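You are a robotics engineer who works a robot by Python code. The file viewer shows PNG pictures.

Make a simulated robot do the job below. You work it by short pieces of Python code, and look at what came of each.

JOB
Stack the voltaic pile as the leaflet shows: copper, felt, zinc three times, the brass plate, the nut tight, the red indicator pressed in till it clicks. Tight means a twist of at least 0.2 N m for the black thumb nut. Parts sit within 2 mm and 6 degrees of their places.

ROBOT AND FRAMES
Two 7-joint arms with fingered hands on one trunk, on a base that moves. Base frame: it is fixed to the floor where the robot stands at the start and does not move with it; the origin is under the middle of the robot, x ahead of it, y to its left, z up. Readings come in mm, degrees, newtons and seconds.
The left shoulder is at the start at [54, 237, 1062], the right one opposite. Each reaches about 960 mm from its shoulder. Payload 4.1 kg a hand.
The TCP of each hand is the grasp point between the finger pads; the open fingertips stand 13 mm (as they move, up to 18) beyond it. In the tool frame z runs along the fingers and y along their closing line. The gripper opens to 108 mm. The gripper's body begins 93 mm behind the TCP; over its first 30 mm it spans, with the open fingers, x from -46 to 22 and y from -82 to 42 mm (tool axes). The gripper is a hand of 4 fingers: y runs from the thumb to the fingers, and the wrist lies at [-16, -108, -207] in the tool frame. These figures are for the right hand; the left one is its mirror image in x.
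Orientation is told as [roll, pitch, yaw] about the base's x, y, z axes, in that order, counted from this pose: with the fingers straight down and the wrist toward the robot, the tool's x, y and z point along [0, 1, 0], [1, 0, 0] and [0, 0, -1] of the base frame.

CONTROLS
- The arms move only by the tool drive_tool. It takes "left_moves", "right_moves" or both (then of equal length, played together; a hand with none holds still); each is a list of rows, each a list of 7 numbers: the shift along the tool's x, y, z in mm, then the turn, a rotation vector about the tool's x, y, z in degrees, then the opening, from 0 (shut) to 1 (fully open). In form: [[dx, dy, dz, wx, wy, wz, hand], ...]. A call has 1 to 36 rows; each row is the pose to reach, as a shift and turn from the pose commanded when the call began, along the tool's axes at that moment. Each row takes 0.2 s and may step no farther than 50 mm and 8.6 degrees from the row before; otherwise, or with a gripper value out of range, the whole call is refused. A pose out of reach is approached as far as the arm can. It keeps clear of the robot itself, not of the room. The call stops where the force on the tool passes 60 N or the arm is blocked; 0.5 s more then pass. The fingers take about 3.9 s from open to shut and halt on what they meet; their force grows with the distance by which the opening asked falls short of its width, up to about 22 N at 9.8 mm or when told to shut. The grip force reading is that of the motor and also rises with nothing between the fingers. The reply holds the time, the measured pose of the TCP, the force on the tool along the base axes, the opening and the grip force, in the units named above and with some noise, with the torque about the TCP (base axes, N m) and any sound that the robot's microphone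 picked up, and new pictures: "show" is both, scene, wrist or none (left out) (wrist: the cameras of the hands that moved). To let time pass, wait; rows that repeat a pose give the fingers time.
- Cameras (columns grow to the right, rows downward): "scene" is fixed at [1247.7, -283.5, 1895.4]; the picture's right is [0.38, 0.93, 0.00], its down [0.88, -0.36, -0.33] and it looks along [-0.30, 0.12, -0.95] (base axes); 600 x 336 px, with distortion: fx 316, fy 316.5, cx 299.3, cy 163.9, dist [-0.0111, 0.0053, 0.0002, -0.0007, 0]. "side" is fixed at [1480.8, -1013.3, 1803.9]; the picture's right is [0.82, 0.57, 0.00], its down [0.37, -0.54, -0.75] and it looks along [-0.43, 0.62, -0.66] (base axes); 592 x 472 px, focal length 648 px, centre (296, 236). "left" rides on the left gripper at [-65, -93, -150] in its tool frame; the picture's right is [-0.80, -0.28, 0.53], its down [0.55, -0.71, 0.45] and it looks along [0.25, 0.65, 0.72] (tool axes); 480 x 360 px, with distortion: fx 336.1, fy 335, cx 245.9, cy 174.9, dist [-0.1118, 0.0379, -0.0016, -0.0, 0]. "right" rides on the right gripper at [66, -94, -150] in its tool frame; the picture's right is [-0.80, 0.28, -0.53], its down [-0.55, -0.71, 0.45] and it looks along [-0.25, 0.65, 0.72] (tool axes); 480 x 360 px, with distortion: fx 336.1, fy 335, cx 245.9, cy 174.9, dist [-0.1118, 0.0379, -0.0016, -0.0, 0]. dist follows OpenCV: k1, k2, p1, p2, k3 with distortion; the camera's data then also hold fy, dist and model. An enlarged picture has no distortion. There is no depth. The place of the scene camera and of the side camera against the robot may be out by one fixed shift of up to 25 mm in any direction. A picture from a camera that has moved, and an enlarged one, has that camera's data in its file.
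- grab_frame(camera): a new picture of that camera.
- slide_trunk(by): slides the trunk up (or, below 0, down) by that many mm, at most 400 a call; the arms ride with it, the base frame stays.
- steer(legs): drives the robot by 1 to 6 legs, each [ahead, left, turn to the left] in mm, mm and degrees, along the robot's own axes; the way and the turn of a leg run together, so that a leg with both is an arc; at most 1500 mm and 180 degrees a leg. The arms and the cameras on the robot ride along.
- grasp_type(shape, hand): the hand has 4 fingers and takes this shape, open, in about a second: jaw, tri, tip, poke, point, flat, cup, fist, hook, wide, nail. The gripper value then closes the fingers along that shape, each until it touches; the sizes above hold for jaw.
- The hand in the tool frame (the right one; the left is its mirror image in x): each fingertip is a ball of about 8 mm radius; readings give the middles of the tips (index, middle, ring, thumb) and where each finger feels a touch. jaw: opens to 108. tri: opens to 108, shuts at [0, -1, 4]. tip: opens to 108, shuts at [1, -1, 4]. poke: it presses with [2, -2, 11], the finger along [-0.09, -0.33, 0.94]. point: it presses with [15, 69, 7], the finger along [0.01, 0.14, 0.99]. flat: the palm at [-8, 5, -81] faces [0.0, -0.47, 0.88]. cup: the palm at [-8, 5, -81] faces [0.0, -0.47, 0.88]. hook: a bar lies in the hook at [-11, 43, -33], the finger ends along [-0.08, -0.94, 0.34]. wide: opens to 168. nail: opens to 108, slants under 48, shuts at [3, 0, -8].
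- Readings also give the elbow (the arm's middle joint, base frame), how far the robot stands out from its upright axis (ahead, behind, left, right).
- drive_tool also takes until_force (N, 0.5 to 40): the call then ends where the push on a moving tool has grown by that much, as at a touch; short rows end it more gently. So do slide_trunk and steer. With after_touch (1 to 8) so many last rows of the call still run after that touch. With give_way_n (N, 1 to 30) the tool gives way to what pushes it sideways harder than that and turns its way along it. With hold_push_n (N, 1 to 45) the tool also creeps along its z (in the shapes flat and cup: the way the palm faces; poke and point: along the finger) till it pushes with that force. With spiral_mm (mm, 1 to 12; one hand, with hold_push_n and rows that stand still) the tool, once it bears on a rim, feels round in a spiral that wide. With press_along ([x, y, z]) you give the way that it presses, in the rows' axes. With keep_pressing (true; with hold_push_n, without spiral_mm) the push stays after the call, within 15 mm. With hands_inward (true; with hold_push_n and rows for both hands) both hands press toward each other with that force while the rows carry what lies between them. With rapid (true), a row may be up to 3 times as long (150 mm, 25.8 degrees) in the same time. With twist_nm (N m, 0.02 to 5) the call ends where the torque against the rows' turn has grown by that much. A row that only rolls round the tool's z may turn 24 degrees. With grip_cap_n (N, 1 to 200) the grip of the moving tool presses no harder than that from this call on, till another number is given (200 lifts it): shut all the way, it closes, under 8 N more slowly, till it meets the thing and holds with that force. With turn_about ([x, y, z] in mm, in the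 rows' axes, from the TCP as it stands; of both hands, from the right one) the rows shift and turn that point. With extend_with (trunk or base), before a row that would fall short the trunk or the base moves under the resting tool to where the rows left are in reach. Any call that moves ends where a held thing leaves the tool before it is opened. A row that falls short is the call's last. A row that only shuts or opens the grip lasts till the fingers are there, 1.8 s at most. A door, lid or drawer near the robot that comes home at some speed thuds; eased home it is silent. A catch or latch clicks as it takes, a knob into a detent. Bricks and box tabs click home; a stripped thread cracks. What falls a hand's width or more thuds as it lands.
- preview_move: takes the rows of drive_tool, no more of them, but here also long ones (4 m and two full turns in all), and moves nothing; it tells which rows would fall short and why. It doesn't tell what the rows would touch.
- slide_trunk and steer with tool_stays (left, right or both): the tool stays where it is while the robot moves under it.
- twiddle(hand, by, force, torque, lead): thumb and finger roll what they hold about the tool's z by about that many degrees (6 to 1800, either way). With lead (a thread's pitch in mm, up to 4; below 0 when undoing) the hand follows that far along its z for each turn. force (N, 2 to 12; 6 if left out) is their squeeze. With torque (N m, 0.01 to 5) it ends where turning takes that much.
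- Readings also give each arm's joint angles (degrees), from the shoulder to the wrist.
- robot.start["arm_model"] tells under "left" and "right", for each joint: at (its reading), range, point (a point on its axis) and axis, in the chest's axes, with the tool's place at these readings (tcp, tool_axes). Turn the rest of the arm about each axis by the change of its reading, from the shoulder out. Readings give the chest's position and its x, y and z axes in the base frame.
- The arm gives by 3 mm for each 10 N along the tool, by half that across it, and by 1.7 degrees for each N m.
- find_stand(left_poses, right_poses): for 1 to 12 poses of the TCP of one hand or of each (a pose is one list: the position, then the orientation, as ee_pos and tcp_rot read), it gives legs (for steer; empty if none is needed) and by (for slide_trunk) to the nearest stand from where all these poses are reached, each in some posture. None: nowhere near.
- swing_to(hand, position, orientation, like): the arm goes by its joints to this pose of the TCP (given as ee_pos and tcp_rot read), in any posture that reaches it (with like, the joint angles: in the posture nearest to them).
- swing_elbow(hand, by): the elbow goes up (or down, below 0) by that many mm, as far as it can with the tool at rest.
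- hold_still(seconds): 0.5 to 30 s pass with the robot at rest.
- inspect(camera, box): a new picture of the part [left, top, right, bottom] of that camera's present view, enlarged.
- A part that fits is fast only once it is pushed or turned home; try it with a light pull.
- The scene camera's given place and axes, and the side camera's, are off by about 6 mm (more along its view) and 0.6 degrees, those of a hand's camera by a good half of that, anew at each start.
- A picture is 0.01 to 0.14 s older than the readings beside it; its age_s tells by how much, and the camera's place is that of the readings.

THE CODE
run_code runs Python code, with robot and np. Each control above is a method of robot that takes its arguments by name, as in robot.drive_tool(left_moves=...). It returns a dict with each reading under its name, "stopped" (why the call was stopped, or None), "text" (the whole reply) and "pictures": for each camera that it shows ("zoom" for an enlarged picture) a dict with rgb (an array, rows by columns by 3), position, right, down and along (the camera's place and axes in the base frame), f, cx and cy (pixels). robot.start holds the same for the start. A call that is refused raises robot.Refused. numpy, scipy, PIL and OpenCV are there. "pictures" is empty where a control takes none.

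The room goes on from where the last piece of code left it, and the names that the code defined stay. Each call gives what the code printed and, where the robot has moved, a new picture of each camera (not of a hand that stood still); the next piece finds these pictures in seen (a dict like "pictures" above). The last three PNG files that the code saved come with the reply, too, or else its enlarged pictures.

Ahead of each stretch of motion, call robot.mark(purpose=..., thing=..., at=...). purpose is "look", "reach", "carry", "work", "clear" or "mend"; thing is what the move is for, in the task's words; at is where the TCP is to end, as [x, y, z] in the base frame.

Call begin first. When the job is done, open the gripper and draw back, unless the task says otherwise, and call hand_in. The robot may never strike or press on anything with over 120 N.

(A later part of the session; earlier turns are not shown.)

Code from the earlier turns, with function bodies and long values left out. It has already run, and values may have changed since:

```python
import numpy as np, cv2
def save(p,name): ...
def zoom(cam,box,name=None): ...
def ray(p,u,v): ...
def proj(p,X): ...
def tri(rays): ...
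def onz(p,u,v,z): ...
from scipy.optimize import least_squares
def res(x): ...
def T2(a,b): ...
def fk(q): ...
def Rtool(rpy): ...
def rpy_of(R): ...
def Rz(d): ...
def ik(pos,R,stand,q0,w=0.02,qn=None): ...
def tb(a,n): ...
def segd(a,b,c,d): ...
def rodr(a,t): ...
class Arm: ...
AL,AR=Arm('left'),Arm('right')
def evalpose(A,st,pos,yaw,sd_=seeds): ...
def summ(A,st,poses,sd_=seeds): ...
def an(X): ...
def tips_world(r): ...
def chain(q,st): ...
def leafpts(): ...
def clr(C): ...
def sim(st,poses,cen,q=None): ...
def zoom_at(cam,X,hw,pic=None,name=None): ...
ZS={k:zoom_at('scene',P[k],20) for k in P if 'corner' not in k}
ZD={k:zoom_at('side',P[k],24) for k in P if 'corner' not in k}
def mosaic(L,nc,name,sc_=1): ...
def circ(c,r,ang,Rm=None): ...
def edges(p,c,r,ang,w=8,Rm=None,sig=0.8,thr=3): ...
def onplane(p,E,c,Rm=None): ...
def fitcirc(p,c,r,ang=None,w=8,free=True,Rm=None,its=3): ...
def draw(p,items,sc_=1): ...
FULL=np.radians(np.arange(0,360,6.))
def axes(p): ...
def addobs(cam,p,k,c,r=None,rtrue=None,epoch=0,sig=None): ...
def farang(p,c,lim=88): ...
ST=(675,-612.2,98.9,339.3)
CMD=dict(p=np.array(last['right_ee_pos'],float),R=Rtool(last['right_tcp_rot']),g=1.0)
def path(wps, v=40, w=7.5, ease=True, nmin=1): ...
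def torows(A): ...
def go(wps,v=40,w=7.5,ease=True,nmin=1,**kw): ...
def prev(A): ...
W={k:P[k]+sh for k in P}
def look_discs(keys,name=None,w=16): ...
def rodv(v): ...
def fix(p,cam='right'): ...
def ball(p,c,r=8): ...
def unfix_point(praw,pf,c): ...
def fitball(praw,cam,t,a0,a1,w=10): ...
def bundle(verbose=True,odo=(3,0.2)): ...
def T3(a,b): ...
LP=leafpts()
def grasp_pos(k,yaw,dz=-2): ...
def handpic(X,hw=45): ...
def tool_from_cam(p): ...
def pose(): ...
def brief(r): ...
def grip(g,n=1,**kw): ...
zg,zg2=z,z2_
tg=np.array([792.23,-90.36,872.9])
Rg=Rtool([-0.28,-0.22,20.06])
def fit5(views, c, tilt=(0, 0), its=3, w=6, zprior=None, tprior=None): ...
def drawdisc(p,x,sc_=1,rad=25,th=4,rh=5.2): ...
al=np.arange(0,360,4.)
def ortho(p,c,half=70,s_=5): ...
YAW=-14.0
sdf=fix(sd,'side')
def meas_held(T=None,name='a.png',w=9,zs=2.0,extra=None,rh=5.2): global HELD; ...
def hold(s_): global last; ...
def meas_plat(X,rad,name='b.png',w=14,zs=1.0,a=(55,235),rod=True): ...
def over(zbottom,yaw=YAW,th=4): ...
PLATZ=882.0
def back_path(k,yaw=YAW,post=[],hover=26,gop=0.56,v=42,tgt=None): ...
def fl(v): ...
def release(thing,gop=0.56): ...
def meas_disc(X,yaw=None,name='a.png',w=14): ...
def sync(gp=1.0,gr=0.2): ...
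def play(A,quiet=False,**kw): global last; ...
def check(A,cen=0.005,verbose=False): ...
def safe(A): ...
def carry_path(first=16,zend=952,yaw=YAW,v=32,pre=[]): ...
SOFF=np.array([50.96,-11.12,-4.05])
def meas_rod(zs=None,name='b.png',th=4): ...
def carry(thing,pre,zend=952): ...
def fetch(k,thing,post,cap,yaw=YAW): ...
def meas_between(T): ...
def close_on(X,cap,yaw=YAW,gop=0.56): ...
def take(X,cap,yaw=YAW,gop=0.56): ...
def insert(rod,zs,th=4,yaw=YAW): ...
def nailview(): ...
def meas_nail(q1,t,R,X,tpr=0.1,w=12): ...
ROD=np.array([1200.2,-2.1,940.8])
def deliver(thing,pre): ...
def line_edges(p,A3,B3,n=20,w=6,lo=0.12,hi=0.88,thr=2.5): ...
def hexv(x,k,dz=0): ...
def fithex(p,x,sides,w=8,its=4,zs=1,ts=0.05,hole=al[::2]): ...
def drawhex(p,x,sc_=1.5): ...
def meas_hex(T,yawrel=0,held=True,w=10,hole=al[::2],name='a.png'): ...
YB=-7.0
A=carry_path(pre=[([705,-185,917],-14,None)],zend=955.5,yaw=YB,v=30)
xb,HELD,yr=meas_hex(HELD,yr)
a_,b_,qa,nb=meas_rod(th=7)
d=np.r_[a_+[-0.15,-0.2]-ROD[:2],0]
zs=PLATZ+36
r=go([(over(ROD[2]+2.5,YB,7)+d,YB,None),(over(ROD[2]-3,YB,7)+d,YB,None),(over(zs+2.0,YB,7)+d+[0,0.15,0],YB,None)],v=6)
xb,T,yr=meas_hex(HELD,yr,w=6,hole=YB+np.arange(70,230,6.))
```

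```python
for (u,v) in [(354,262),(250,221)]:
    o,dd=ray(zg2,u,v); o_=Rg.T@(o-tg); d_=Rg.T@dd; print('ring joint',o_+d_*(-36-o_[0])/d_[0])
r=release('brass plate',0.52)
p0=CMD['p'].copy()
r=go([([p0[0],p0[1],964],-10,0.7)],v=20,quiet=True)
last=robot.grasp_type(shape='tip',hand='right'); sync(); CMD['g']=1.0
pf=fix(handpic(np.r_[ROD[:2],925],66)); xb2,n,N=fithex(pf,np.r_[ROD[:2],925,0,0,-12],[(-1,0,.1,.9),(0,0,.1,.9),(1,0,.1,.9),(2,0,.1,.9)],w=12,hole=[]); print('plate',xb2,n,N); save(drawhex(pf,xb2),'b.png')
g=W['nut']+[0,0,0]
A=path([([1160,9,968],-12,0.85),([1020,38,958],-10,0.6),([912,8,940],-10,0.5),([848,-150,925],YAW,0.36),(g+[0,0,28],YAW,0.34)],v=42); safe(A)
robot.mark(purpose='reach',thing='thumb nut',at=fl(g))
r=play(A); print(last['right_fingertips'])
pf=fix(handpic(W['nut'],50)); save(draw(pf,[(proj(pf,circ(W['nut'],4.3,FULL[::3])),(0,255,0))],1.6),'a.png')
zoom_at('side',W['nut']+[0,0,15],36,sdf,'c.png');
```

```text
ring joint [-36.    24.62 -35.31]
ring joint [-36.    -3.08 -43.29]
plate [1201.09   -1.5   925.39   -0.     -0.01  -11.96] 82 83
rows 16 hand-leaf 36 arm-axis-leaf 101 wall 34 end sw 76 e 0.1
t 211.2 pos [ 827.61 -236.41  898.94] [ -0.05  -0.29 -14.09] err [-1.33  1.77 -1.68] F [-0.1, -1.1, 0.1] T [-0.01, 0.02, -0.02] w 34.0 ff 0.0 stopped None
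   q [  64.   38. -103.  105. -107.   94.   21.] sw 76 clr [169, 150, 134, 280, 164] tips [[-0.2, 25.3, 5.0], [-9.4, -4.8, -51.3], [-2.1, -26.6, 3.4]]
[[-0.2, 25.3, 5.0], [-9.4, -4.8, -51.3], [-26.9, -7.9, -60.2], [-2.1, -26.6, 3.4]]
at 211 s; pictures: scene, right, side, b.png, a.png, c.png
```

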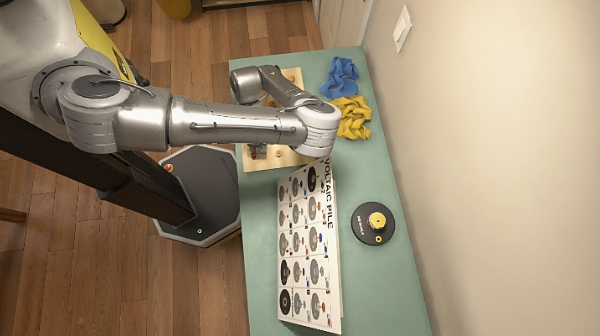

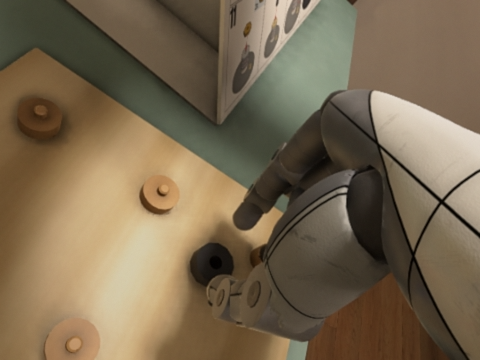

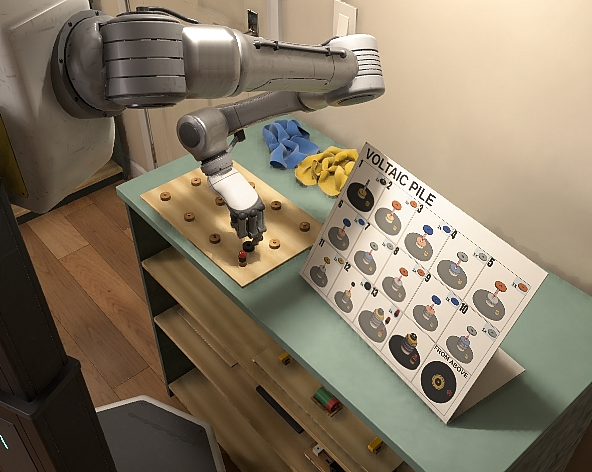

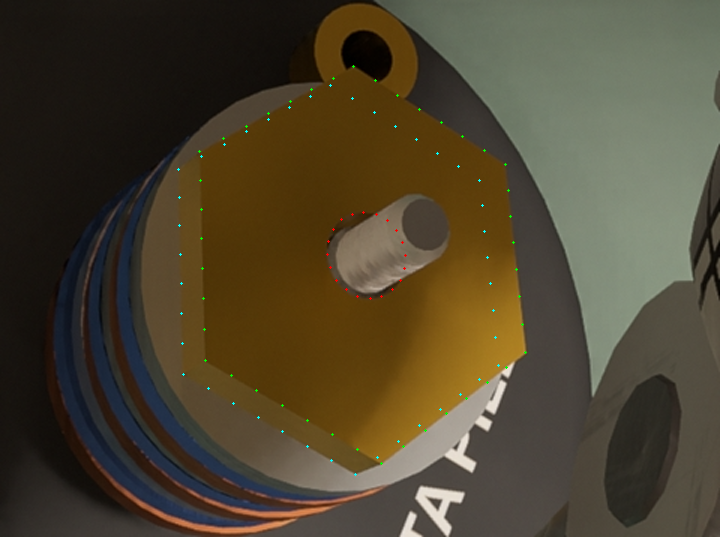

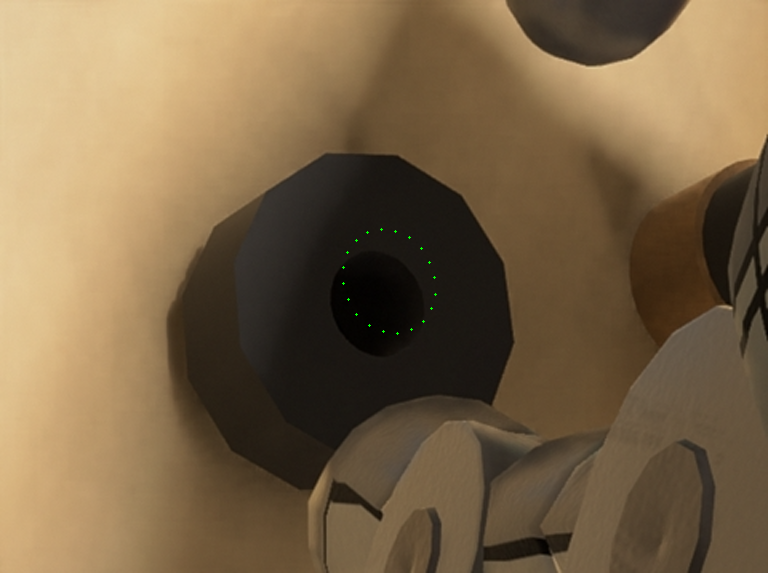

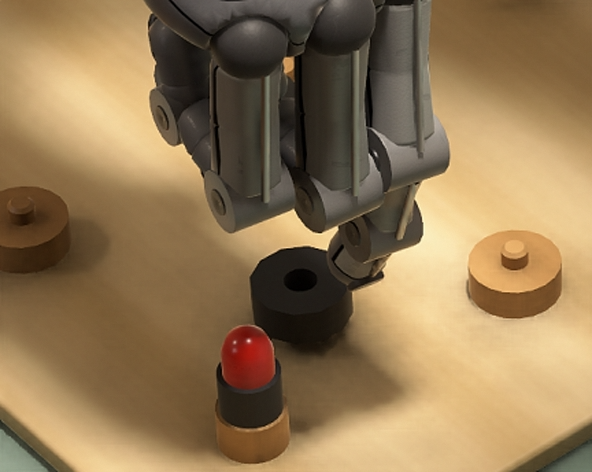

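```python
def bright(p,g=0.55): q=dict(p); q['rgb']=np.clip((p['rgb']/255.)**g*300,0,255).astype(np.uint8); return q
def pv(x,k,dz,N_,Rv): a=np.radians(x[5]+360/N_*(k-0.5)); return x[:3]+rodv([x[3],x[4],0])@[Rv*np.cos(a),Rv*np.sin(a),dz]
def fitpoly(views,x,N_=12,Rv=13,rh=4.3,w=8,its=4,zs=1,ts=0.05):
    x=np.array(x,float); z0=x[2]; ap=Rv*np.cos(np.pi/N_)
    for it in range(its):
        ww=max(2.5,w/(1+it)); D=[]
        for p,sides,hole in views:
            for k,dz in sides:
                E=line_edges(p,pv(x,k,dz,N_,Rv),pv(x,k+1,dz,N_,Rv),n=10,w=ww,lo=.15,hi=.85)
                if len(E): D.append((p['position'],k,dz,np.array([ray(p,u,v)[1] for u,v in E])))
            if len(hole):
                E=edges(p,x[:3],rh,np.radians(hole),ww,rodv([x[3],x[4],0]),thr=2)
                if len(E): D.append((p['position'],None,0,np.array([ray(p,u,v)[1] for u,v in E])))
        def f(y):
            Rm=rodv([y[3],y[4],0]); n=Rm[:,2]; r=[]
            for o,k,dz,d in D:
                cc=y[:3]+n*dz; X=(o+d*(((cc-o)@n)/(d@n))[:,None]-cc)@Rm
                if k is None: r+=list(np.linalg.norm(X,axis=1)-rh)
                else: a=np.radians(y[5]+360/N_*k); r+=list(X[:,0]*np.cos(a)+X[:,1]*np.sin(a)-ap)
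            return np.r_[r,(y[2]-z0)/zs*0.1,y[3:5]/ts*0.1]
        s_=least_squares(f,x,loss='cauchy' if it>1 else 'soft_l1',f_scale=0.1); x=s_.x
    return x,int((abs(s_.fun)<0.12).sum()),len(s_.fun)
def drawpoly(p,x,dzs=(0,-11),N_=12,Rv=13,sc_=1.6):
    s=np.linspace(0,1,4)[:,None]
    im=draw(p,[(proj(p,np.vstack([pv(x,k,dz,N_,Rv)+(pv(x,k+1,dz,N_,Rv)-pv(x,k,dz,N_,Rv))*s for k in range(N_)])),c) for dz,c in zip(dzs,((0,255,0),(0,255,255)))]+[(proj(p,circ(x[:3],4.3,FULL[::3],rodv([x[3],x[4],0]))),(255,0,0))],sc_)
    for k in range(N_): u,v=proj(p,(pv(x,k,0,N_,Rv*.85)+pv(x,k+1,0,N_,Rv*.85))/2)[0]*sc_; cv2.putText(im,str(k),(int(u),int(v)),0,0.4,(255,255,0))
    return im
pb=bright(pf); c=onz(pf,378/1.6,303/1.6,W['nut'][2]); v_=onz(pf,397/1.6,155/1.6,W['nut'][2])-c; a0=(np.degrees(np.arctan2(v_[1],v_[0]))+15+29)%30-29; print(c-W['nut'],np.linalg.norm(v_),a0)
xn,n,N=fitpoly([(pb,[(k,0) for k in(-3,-2,-1,0,1,2)],al[::2])],np.r_[c,0,0,a0]); t,R=pose(); print(xn,n,N,R.T@(xn[:3]-t))
qs=bright(fix(ZD['led'],'side')); qc=fix(ZS['led'],'scene')
xn2,n,N=fitpoly([(qs,[(k,0) for k in(2,3,4,5,6,7)],al[::2])],np.r_[W['nut'],0,0,xn[5]],zs=0.01); print(xn2,n,N)
LEDc,e=tri([ray(qs,297.5,253),ray(qc,297,171)]); print('dome centre',LEDc,e)
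it=[(proj(qs,circ([LEDc[0],LEDc[1],z_],r_,FULL)),(0,255,0)) for z_,r_ in((857.8,9),(867.8,8),(878.8,8))]+[(ball(qs,LEDc,6.5),(0,0,255))]
mosaic([drawpoly(pb,xn),drawpoly(qs,xn2,sc_=1.3),draw(qs,it,1.3),draw(qc,[(ball(qc,LEDc,6.5),(0,0,255))],1.3)],2,'a.png')
```

```text
[-2.14  0.71  0.  ] 12.951415254750936 -15.001380984200736
[ 827.09 -237.69  871.93    0.      0.    -15.23] 105 108 [-1.35 -0.33 27.  ]
[ 828.89 -238.16  872.61   -0.05   -0.02  -14.85] 108 108
dome centre [ 845.94 -279.51  888.84] [0.2, 0.2]
at 211 s; pictures: a.png
```

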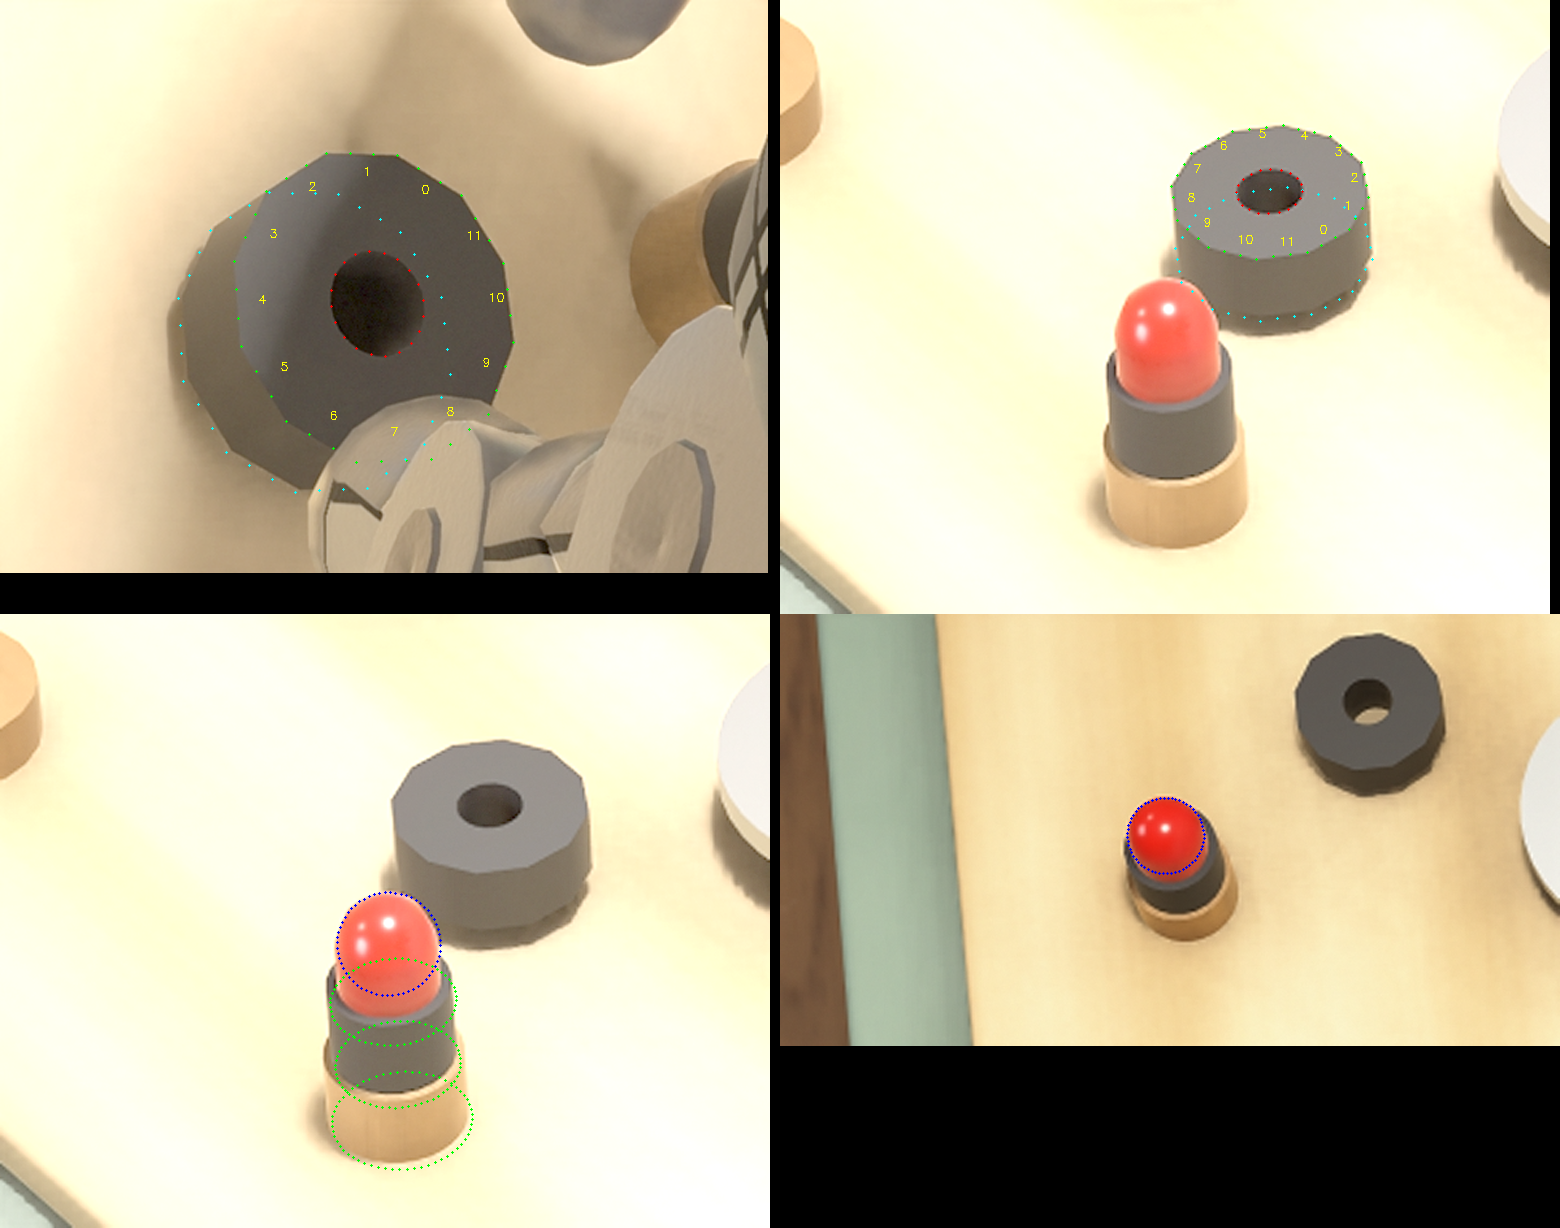

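```python
q=bright(fix(zoom_at('side',W['nut']+[5,-15,40],26,sdf),'side'),0.7)
t,R=pose(); t=t+(W['nut']-xn[:3])
Rm=R@np.array([[0,0,1],[1,0,0],[0,1,0.]])
save(draw(q,[(proj(q,circ(t+R@[-36,24.6,-35.3],9,FULL,Rm)),(0,255,0)),(ball(q,t+R@np.array(last['right_fingertips'][0]),7.5),(255,0,0))],1.6),'a.png')
```

```text
at 211 s; pictures: a.png
```

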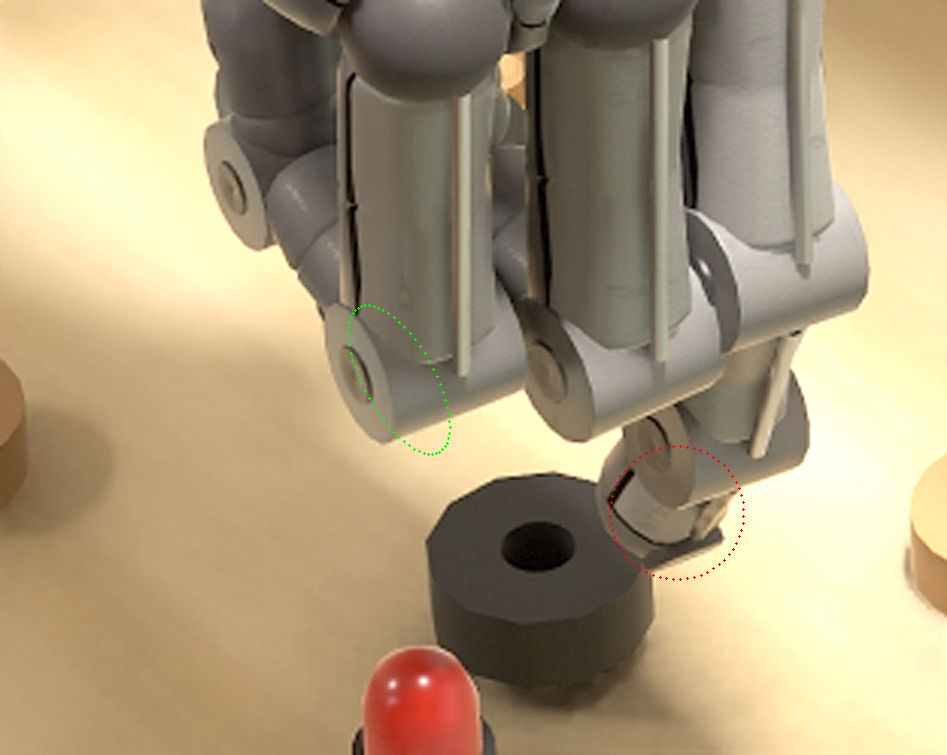

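```python
NOFF=np.array([-0.6,-0.5,0.0]); YN=-15.0
r=go([(xn[:3]-Rtool([0,0,YN])@NOFF,YN,0.34)],v=12)
def meas_nut(T,yr=0,held=True,w=10,name='a.png',zs=1.5,hole=al[::2],extra=[],sides=None):
    t,R=pose(); X=t+R@T; pf=bright(fix(handpic(X,44))); yaw=rpy_of(R)[2]
    sides=sides or ([(1,0),(2,0),(-2,0),(4,-10.3),(5,-10.3)]+([] if held else [(0,0),(-1,0)]))
    x,n,N=fitpoly([(pf,sides,hole)],np.r_[X,0,0,yaw+yr],w=w,zs=0.05,ts=0.05)
    x,n,N=fitpoly([(pf,sides+[(3,0),(4,0),(5,0)],hole)]+extra,x,w=4,zs=zs,ts=3 if held else 0.05)
    T=R.T@(x[:3]-t); print('nut',x,n,N,'in tool',T,'yaw rel %.1f'%(x[5]-yaw)); save(drawpoly(pf,x,dzs=(0,-10.3)),name); return x,T,x[5]-yaw
xn,T,yr=meas_nut(NOFF,held=False,w=14)
```

```text
t 213.3 pos [ 828.49 -238.22  871.92] [ -0.17   0.17 -15.18] err [ 0.76 -0.98 -0.02] F [0.4, 0.0, 0.5] T [0.02, -0.03, -0.01] w 35.7 ff 0.0 stopped None
   q [  61.   37. -103.  102. -108.   92.   20.] sw 76 clr [155, 135, 120, 269, 154] tips [[-0.1, 25.7, 4.0], [-9.4, -4.8, -51.3], [-1.5, -27.0, 4.4]]
nut [ 826.99 -238.27  871.81   -0.03   -0.02  -15.16] 142 148 in tool [-0.44 -1.44  0.11] yaw rel 0.0
at 213 s; pictures: scene, right, side, a.png
```

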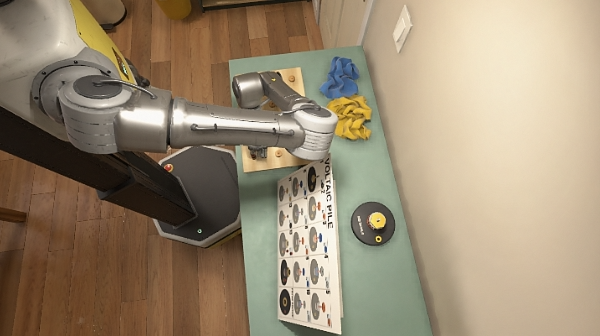

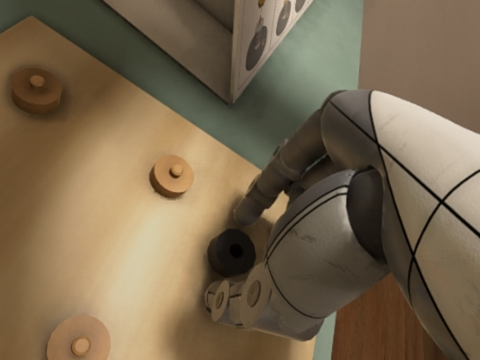

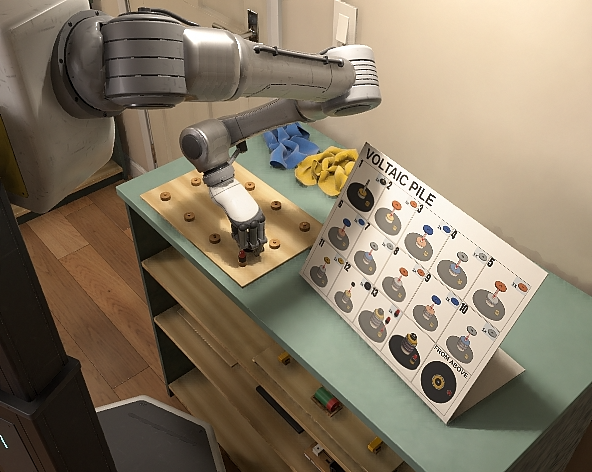

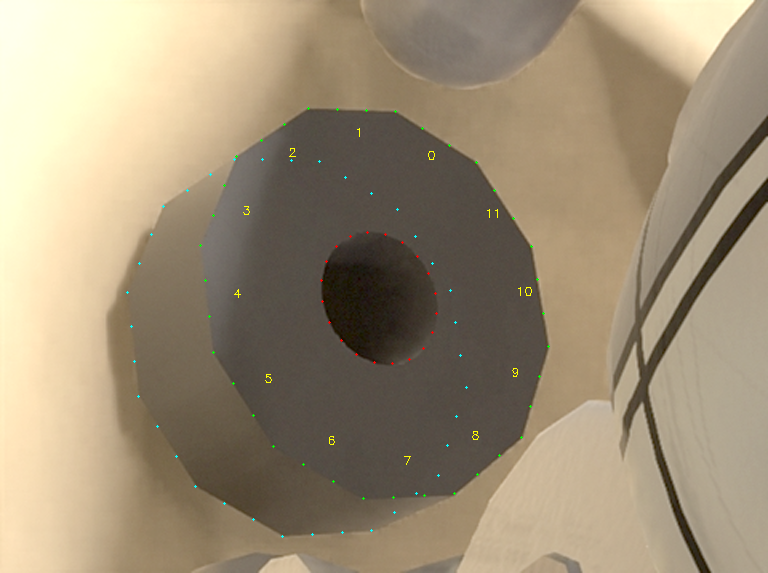

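```python
g=xn[:3]-Rtool([0,0,YN])@[-0.4,-0.7,0.1]
r=play([np.r_[g,0,0,YN,0.31],np.r_[g,0,0,YN,0.13]],grip_cap_n=5)
xn,HELD,yr=meas_nut(np.array([-0.4,-0.7,0.1]))
```

```text
t 214.9 pos [ 828.18 -238.1   872.2 ] [ -0.16   0.18 -15.18] err [ 0.42 -0.03  0.29] F [0.2, 0.6, -1.3] T [0.0, 0.0, -0.01] w 20.4 ff 5.0 stopped None
   q [  61.   37. -103.  102. -108.   92.   20.] sw 76 clr [155, 135, 120, 269, 154] tips [[-0.3, 16.8, 5.2], [-8.4, -4.2, -56.4], [-1.4, -19.5, 3.1]]
    {'right_touch': [[-0.4, 12.2, 5.0], None, None, [-0.3, -12.4, 3.3]]}
nut [ 827.1  -238.53  871.81   -0.06   -0.14  -15.36] 124 128 in tool [-0.7  -0.93  0.39] yaw rel -0.2
at 215 s; pictures: scene, right, side, a.png
```

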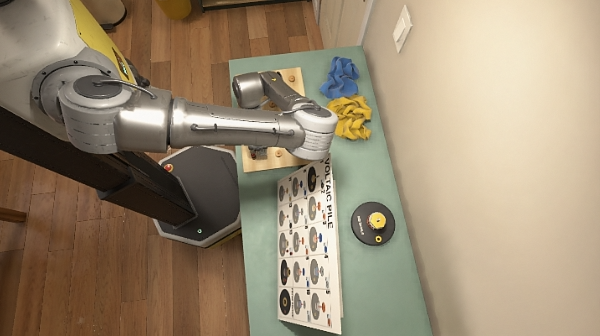

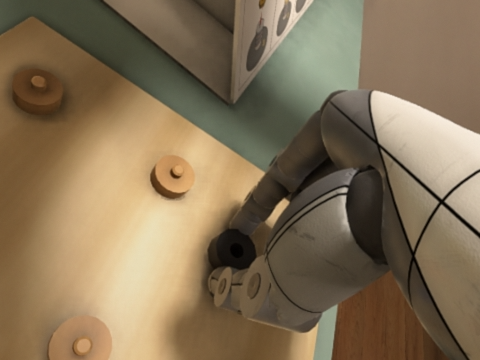

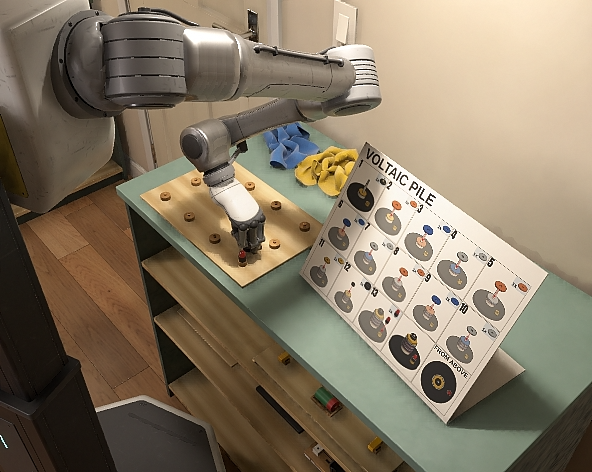

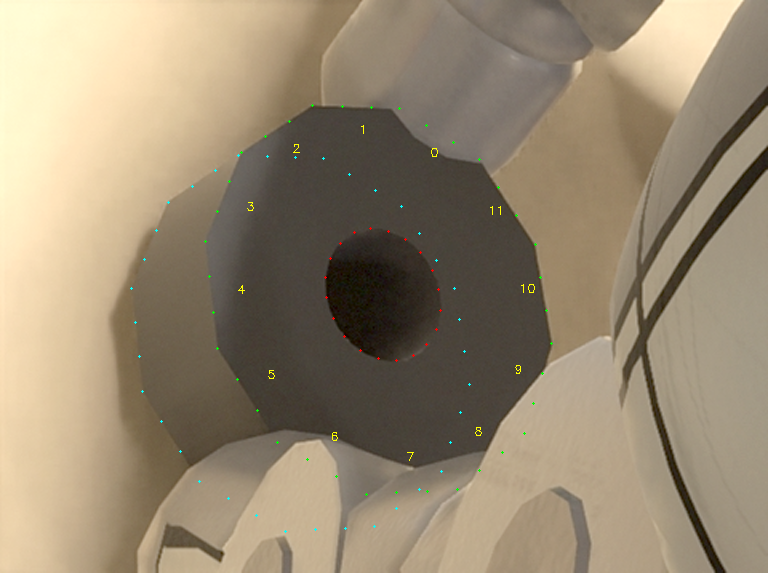

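```python
robot.mark(purpose='carry',thing='thumb nut',at=[1201,-2,954])
A=carry_path(first=24,pre=[([850,-150,924],-14,None)],zend=963,yaw=YAW,v=32); safe(A)
r=play(A); assert not r['stopped']
xn,HELD,yr=meas_nut(HELD,yr)
def meas_sock(name=None):
    t,R=pose(); yaw=rpy_of(R)[2]; Xs=np.r_[ROD[:2],PLATZ]+SOFF; p1=fix(handpic(Xs,40))
    xs,n,N=fit5([(p1,[(9.05,0,al)])],Xs,w=11,its=4,zprior=(Xs[2],0.01),tprior=0.01)
    xs,n,N=fit5([(p1,[(9.05,0,al),(4.52,0,al[::2])])],xs[:3],w=4,its=2,zprior=(Xs[2],0.01),tprior=0.01)
    print('socket',xs[:3],n,N,'-> rod',(xs[:3]-SOFF)[:2]); return xs[:3]
xs=meas_sock(); rod=(xs-SOFF)[:2]
pf=bright(fix(handpic(np.r_[rod,935],66)),0.75); xb2,n,N=fithex(pf,np.r_[rod,925.2,0,0,-12],[(0,0,.5,.9),(1,0,.1,.9),(2,0,.1,.9),(3,0,.1,.4)],w=8,hole=[]); print('plate',xb2,n,N)
save(draw(pf,[(proj(pf,circ(np.r_[rod,z_],r_,FULL[::2])),(0,255,0)) for z_,r_ in((940.8,3),(925.2,4))],2),'b.png')
```

```text
rows 21 hand-leaf 33 arm-axis-leaf 101 wall 32 end sw 51 e 0.1
t 219.7 pos [1203.31   -0.94  963.29] [ -0.07  -0.01 -14.07] err [2.04 0.7  0.29] F [0.3, -0.3, -0.1] T [0.02, 0.01, -0.01] w 19.0 ff 4.6 stopped None
   q [  66.   73. -102.   70. -106.   74.  -47.] sw 51 clr [290, 290, 181, 137, 129] tips [[-0.3, 16.8, 5.2], [-9.3, -3.6, -62.5], [-1.4, -19.5, 3.1]]
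    {'right_touch': [[-0.3, 11.4, 4.8], None, None, [-0.7, -12.9, 2.7]]}
nut [1202.2    -1.53  962.33   -0.26   -1.06  -14.17] 124 127 in tool [-0.83 -0.93  0.96] yaw rel -0.1
socket [1250.72  -11.9   877.95] 122 122 -> rod [1199.76   -0.78]
plate [1200.32   -0.77  925.62   -0.     -0.01  -11.95] 77 78
at 220 s; pictures: scene, right, side, a.png, b.png
```

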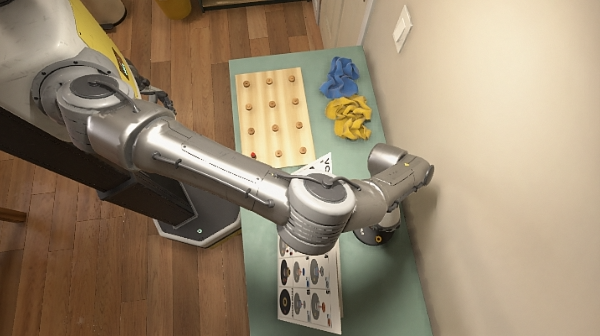

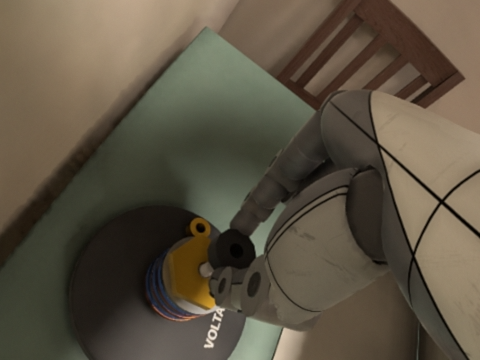

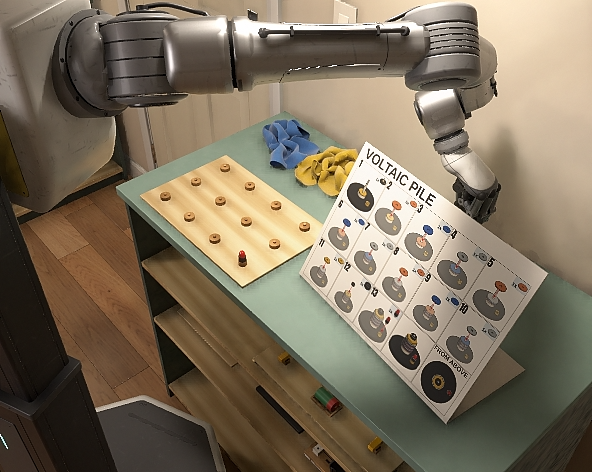

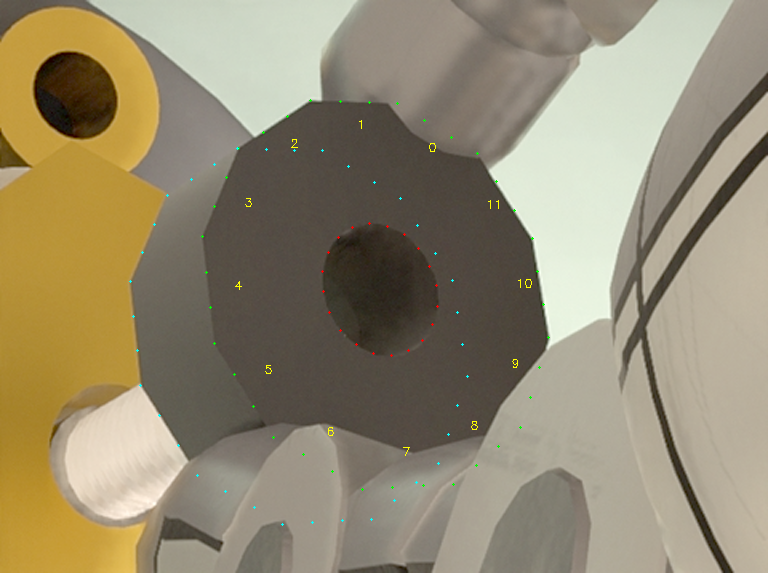

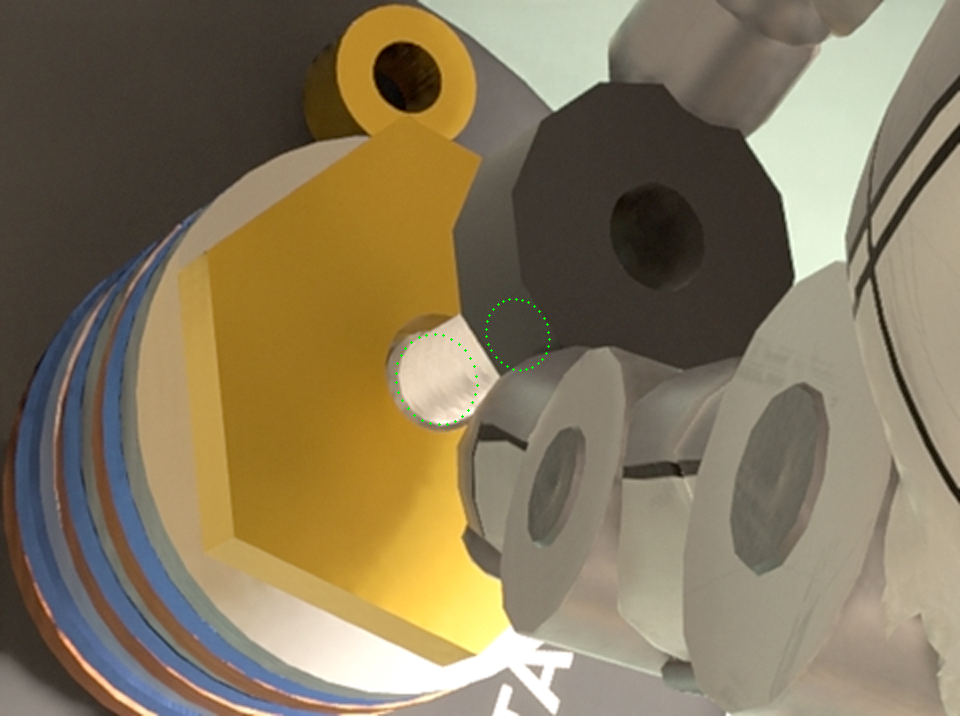

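```python
e=CMD['p']+[-2.45,0.65,0]; ro=[0.1,0.7,YAW]
A=[np.r_[e+[0.6,-0.15,-2],0.05,0.5,YAW,0.13],np.r_[e+[0,0,-4],ro,0.13]]+[np.r_[e+[0,0,-z_],ro,0.13] for z_ in np.arange(5.5,17.6,1.0)]
r=play(A,until_force=2.0)
xn,T,yr=meas_nut(HELD,yr); xs=meas_sock(); print('nut top over rod top',xn[2]-ROD[2],'offset',xn[:2]-(xs-SOFF)[:2])
save(bright(fix(handpic(np.r_[rod,940],66)),0.75),'b.png')
```

```text
t 223.7 pos [1201.49    0.03  944.1 ] [  0.06   0.39 -14.06] err [ 0.62  0.32 -1.69] F [0.6, -0.8, -1.5] T [0.0, -0.02, -0.02] w 19.0 ff 4.9 stopped stopped in row 15 (right hand): the force on the tool changed by as much as was asked; the commanded pose now lies on the row's line, as far along as the tool got
   q [  64.   71. -102.   68. -105.   72.  -47.] sw 50 clr [277, 277, 170, 131, 128] tips [[-0.3, 16.8, 5.2], [-9.3, -3.6, -62.5], [-0.6, -18.9, 3.2]]
    {'right_touch': [[0.8, 11.3, 4.7], None, None, [-0.2, -12.5, 1.8]], 'stopped in row 15 (right hand)': "the force on the tool changed by as much as was asked; the commanded pose now lies on the row's line, as far along as the tool got"}
nut [1200.47   -0.75  943.38    0.03   -0.6   -14.34] 124 128 in tool [-1.   -0.79  0.73] yaw rel -0.3
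socket [1251.55  -11.61  877.95] 108 109 -> rod [1200.59   -0.49]
nut top over rod top 2.577921685328988 offset [-0.12 -0.25]
at 224 s; pictures: scene, right, side, a.png, b.png
```

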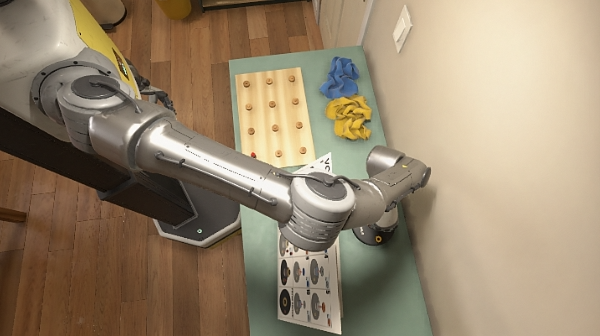

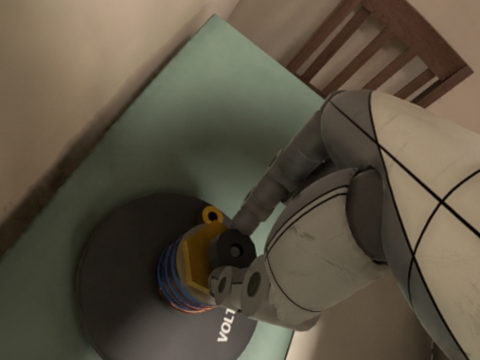

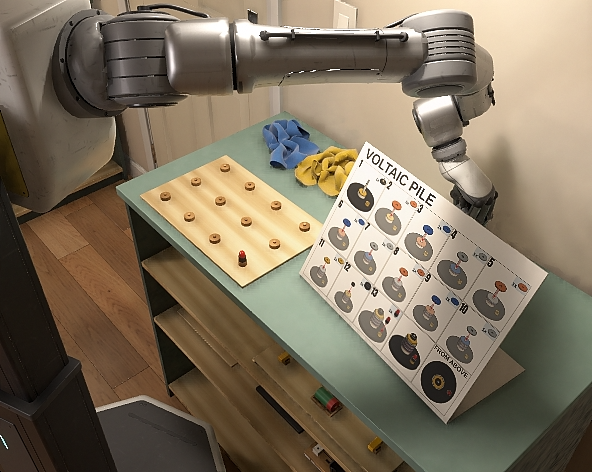

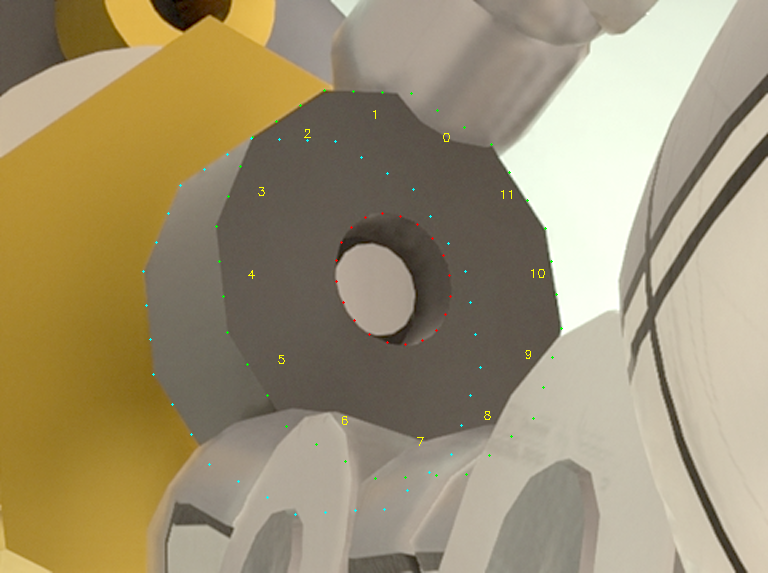

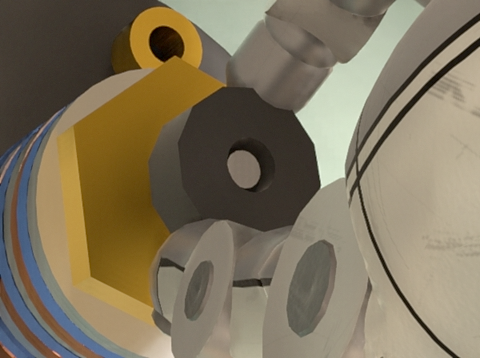

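```python
def rod_depth(xn):
    pf=bright(fix(handpic(xn[:3],40)),0.8); best=None
    for z0 in np.arange(-3.5,2.1,0.7):
        c,r_,E,m=fitcirc(pf,xn[:3]+[0,0,z0],3.0,w=4,free=False)
        if best is None or len(E)-m*100>best[0]: best=(len(E)-m*100,c,len(E),m)
    o,d=ray(pf,*proj(pf,best[1])[0]); X,e=tri([(o,d),(xn[:3],np.array([0,0,1.]))]); print('rod top relative to nut top %.2f'%(X[2]-xn[2]),e,best[2:]); return X[2]-xn[2]
d0=rod_depth(xn)
robot.mark(purpose='work',thing='thumb nut',at=[1201,-1,941])
def twid(**kw):
    global last
    last=robot.twiddle(hand='right',**kw); brief(last); sync(); CMD['g']=last['right_width']/108; return last
r=twid(by=360,lead=1.25,force=6)
t,R=pose(); save(bright(fix(handpic(t,60)),0.7),'b.png')
```

```text
rod top relative to nut top -2.30 [0.0, 0.0] (72, np.float64(0.02773155078071765))
t 226.8 pos [1199.79    0.58  944.06] [  0.37   0.63 -49.26] err [-1.69  0.56 -0.04] F [-1.3, -3.9, -0.9] T [-0.03, -0.02, 0.02] w 20.1 ff 6.5 stopped the force on the tool passed its limit at 114 N (the readings are from after the stop); the commanded pose is now the measured one
   q [ 61.  64. -97.  48. -89.  86. -34.] sw 56 clr [238, 238, 177, 193, 166] tips [[0.5, 18.0, 5.2], [-9.6, -2.8, -63.2], [-0.6, -18.9, 3.2]]
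    {'right_touch': [[0.7, 12.7, 5.2], None, None, [-0.3, -12.5, 2.6]], 'stops so far': '1, the hardest at 114 N', 'fingers rolled': 30.0, 'strokes': 1}
at 227 s; hardest force stop 114 N; pictures: scene, right, side, b.png
```

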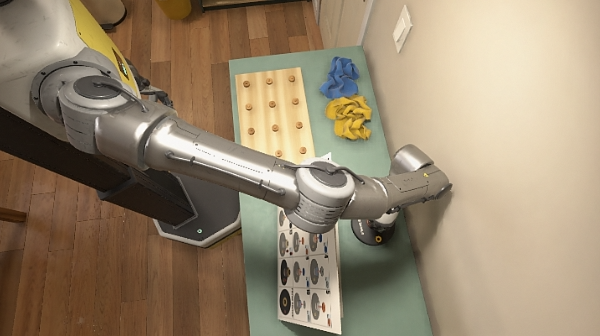

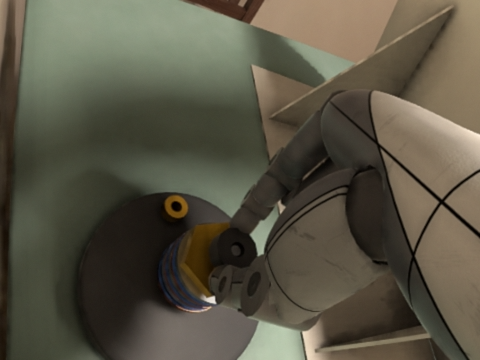

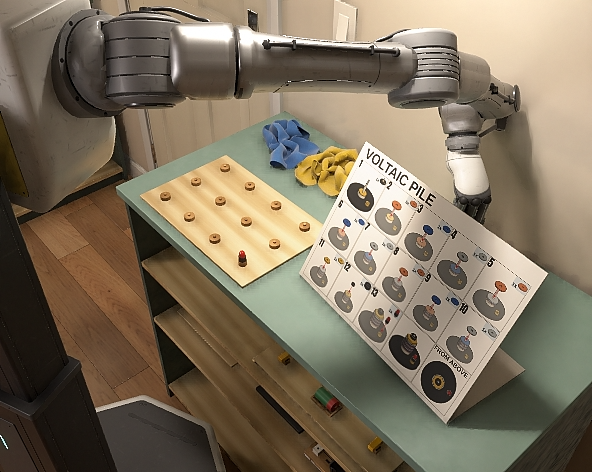

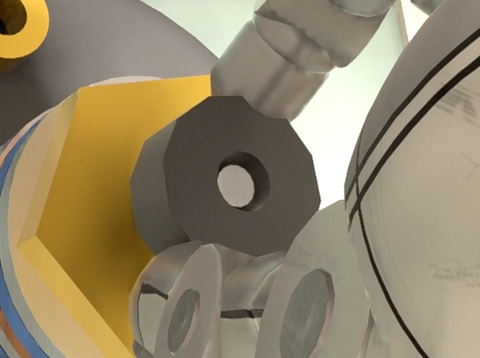

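```python
print(last['text'][-900:])
def base_check(name=None):
    q=fix(zoom('scene',[358,224,392,248]),'scene'); c,r_,E,m=fitcirc(q,W['sock'],9.05,w=8,free=False); print('socket in scene moved',c-W['sock'],len(E))
    if name: save(q,name)
base_check('a.png')
def seg_clear(q):
    C=chain(q,ST); d6=(C[3]-C[4])/65; d7=(C[5]-C[4])/170
    out=[]
    for c0,d,lo,hi,rad in((C[4],d6,-50,106,42),(C[4],d7,-45,110,44)):
        v=LP-c0; s_=v@d; rr=np.linalg.norm(v-s_[:,None]*d,axis=1); out.append(np.min(np.hypot(np.maximum(0,np.maximum(lo-s_,s_-hi)),np.maximum(0,rr-rad))))
    return np.round(out)
p0=CMD['p'].copy(); A=np.array([np.r_[p0,0,0,y_,0.3] for y_ in np.arange(-49,36,6.)])
o_=check(A,verbose=True)
o=np.array([ST[0],ST[1],1055+ST[3]]); q=np.array(last['right_joint angles'])
for a in A:
    q,e=AR.ik(Rz(ST[2]).T@(a[:3]-o),Rz(ST[2]).T@Rtool(a[3:6]),q,30,0.005); print(a[5],seg_clear(q))
zoom('side',[430,60,560,164],'b.png'); zoom('scene',[380,135,480,215],'c.png')
xn,T,yr=meas_nut(HELD,0,name='d.png'); rod_depth(xn)
```

```text
]
right_tcp_rot: [0.3, 0.7, -49.3]
right_ft_force: [-1.3, -3.9, -0.9]
right_wrist_torque: [-0.03, -0.02, 0.02]
right_width: 20.1
right_finger_force: 6.5
right_shape: tip
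right_fingertips: [[0.5, 18.0, 5.2], [-9.6, -2.8, -63.2], [-26.5, -5.7, -71.2], [-0.6, -18.9, 3.2]]
right_touch: [[0.7, 12.7, 5.2], -, -, [-0.3, -12.5, 2.6]]
right_joint angles: [60.6, 64.0, -97.1, 48.0, -89.0, 85.5, -34.1]
right_elbow: [1140.7, -202.9, 1343.8]
trunk travel left (down, up): [-903.0, 37.0]
robot x, y, heading: [671.9, -615.1, 98.9]
stands out: [667.0, 289.0, 350.0, 658.0]
chest position: [675.2, -611.3, 1396.9]
chest axes: [[-0.155, 0.9879, -0.0014], [-0.9879, -0.155, 0.0013], [0.0011, 0.0016, 1.0]]
stops so far: 1, the hardest at 114 N
stopped: the force on the tool passed its limit at 114 N (the readings are from after the stop); the commanded pose is now the measured one
fingers rolled: 30.0
strokes: 1
socket in scene moved [-0.06  0.04  0.  ] 72
[1200.    1.  944.  -49.] [116. 168. -25.  56.   0.] [ 61.  63. -97.  47. -89.  86. -35.]
[1200.    1.  944.  -43.] [115. 164. -19.  55.   0.] [ 61.  64. -98.  50. -92.  84. -37.]
[1200.    1.  944.  -37.] [114. 158. -11.  54.   0.] [ 62.  66. -99.  54. -94.  82. -39.]
[1200.    1.  944.  -31.] [112. 152.  -2.  53.   0.] [  62.   67. -100.   58.  -97.   79.  -41.]
[1200.    1.  944.  -25.] [108. 144.   8.  52.   0.] [  63.   68. -100.   61. -100.   77.  -43.]
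[1200.    1.  944.  -19.] [105. 136.  20.  51.   0.] [  63.   69. -101.   64. -103.   75.  -45.]
[1200.    1.  944.  -13.] [102. 127.  31.  50.   0.] [  64.   71. -102.   68. -106.   72.  -47.]
[1200.    1.  944.   -7.] [100. 118.  40.  49.   0.] [  64.   72. -103.   70. -109.   70.  -49.]
[1200.    1.  944.   -1.] [ 98. 109.  50.  48.   0.] [  65.   73. -103.   73. -112.   67.  -52.]
[1200.    1.  944.    5.] [ 98. 100.  61.  48.   0.] [  65.   74. -104.   76. -115.   64.  -54.]
[1200.    1.  944.   11.] [97. 91. 72. 47.  0.] [  65.   75. -104.   78. -118.   62.  -56.]
[1200.    1.  944.   17.] [98. 84. 67. 46.  0.] [  65.   77. -105.   80. -121.   59.  -59.]
[1200.    1.  944.   23.] [99. 77. 63. 45.  0.] [  65.   78. -105.   82. -124.   55.  -62.]
[1200.    1.  944.   29.] [95. 72. 59. 44.  0.] [  65.   79. -106.   83. -127.   52.  -64.]
[1200.    1.  944.   35.] [84. 67. 57. 43.  0.] [  65.   80. -106.   85. -130.   48.  -67.]
rows 15 hand-leaf 84 arm-axis-leaf 67 wall -25 end sw 43 e 0.1
-49.0 [132. 124.]
-43.0 [121. 120.]
-37.0 [109. 114.]
-31.0 [ 97. 108.]
-25.0 [ 86. 100.]
-19.0 [75. 92.]
-13.0 [65. 83.]
-7.0 [55. 74.]
-1.0 [46. 65.]
5.0 [39. 56.]
11.0 [32. 47.]
17.0 [25. 40.]
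23.0 [21. 33.]
29.0 [16. 28.]
35.0 [13. 23.]
nut [1198.92   -0.05  943.71   -0.14   -0.4   -47.35] 118 124 in tool [-1.08 -0.08  0.34] yaw rel 1.9
rod top relative to nut top -2.29 [0.0, 0.0] (72, np.float64(0.023055137278267246))
at 227 s; pictures: b.png, c.png, d.png
```

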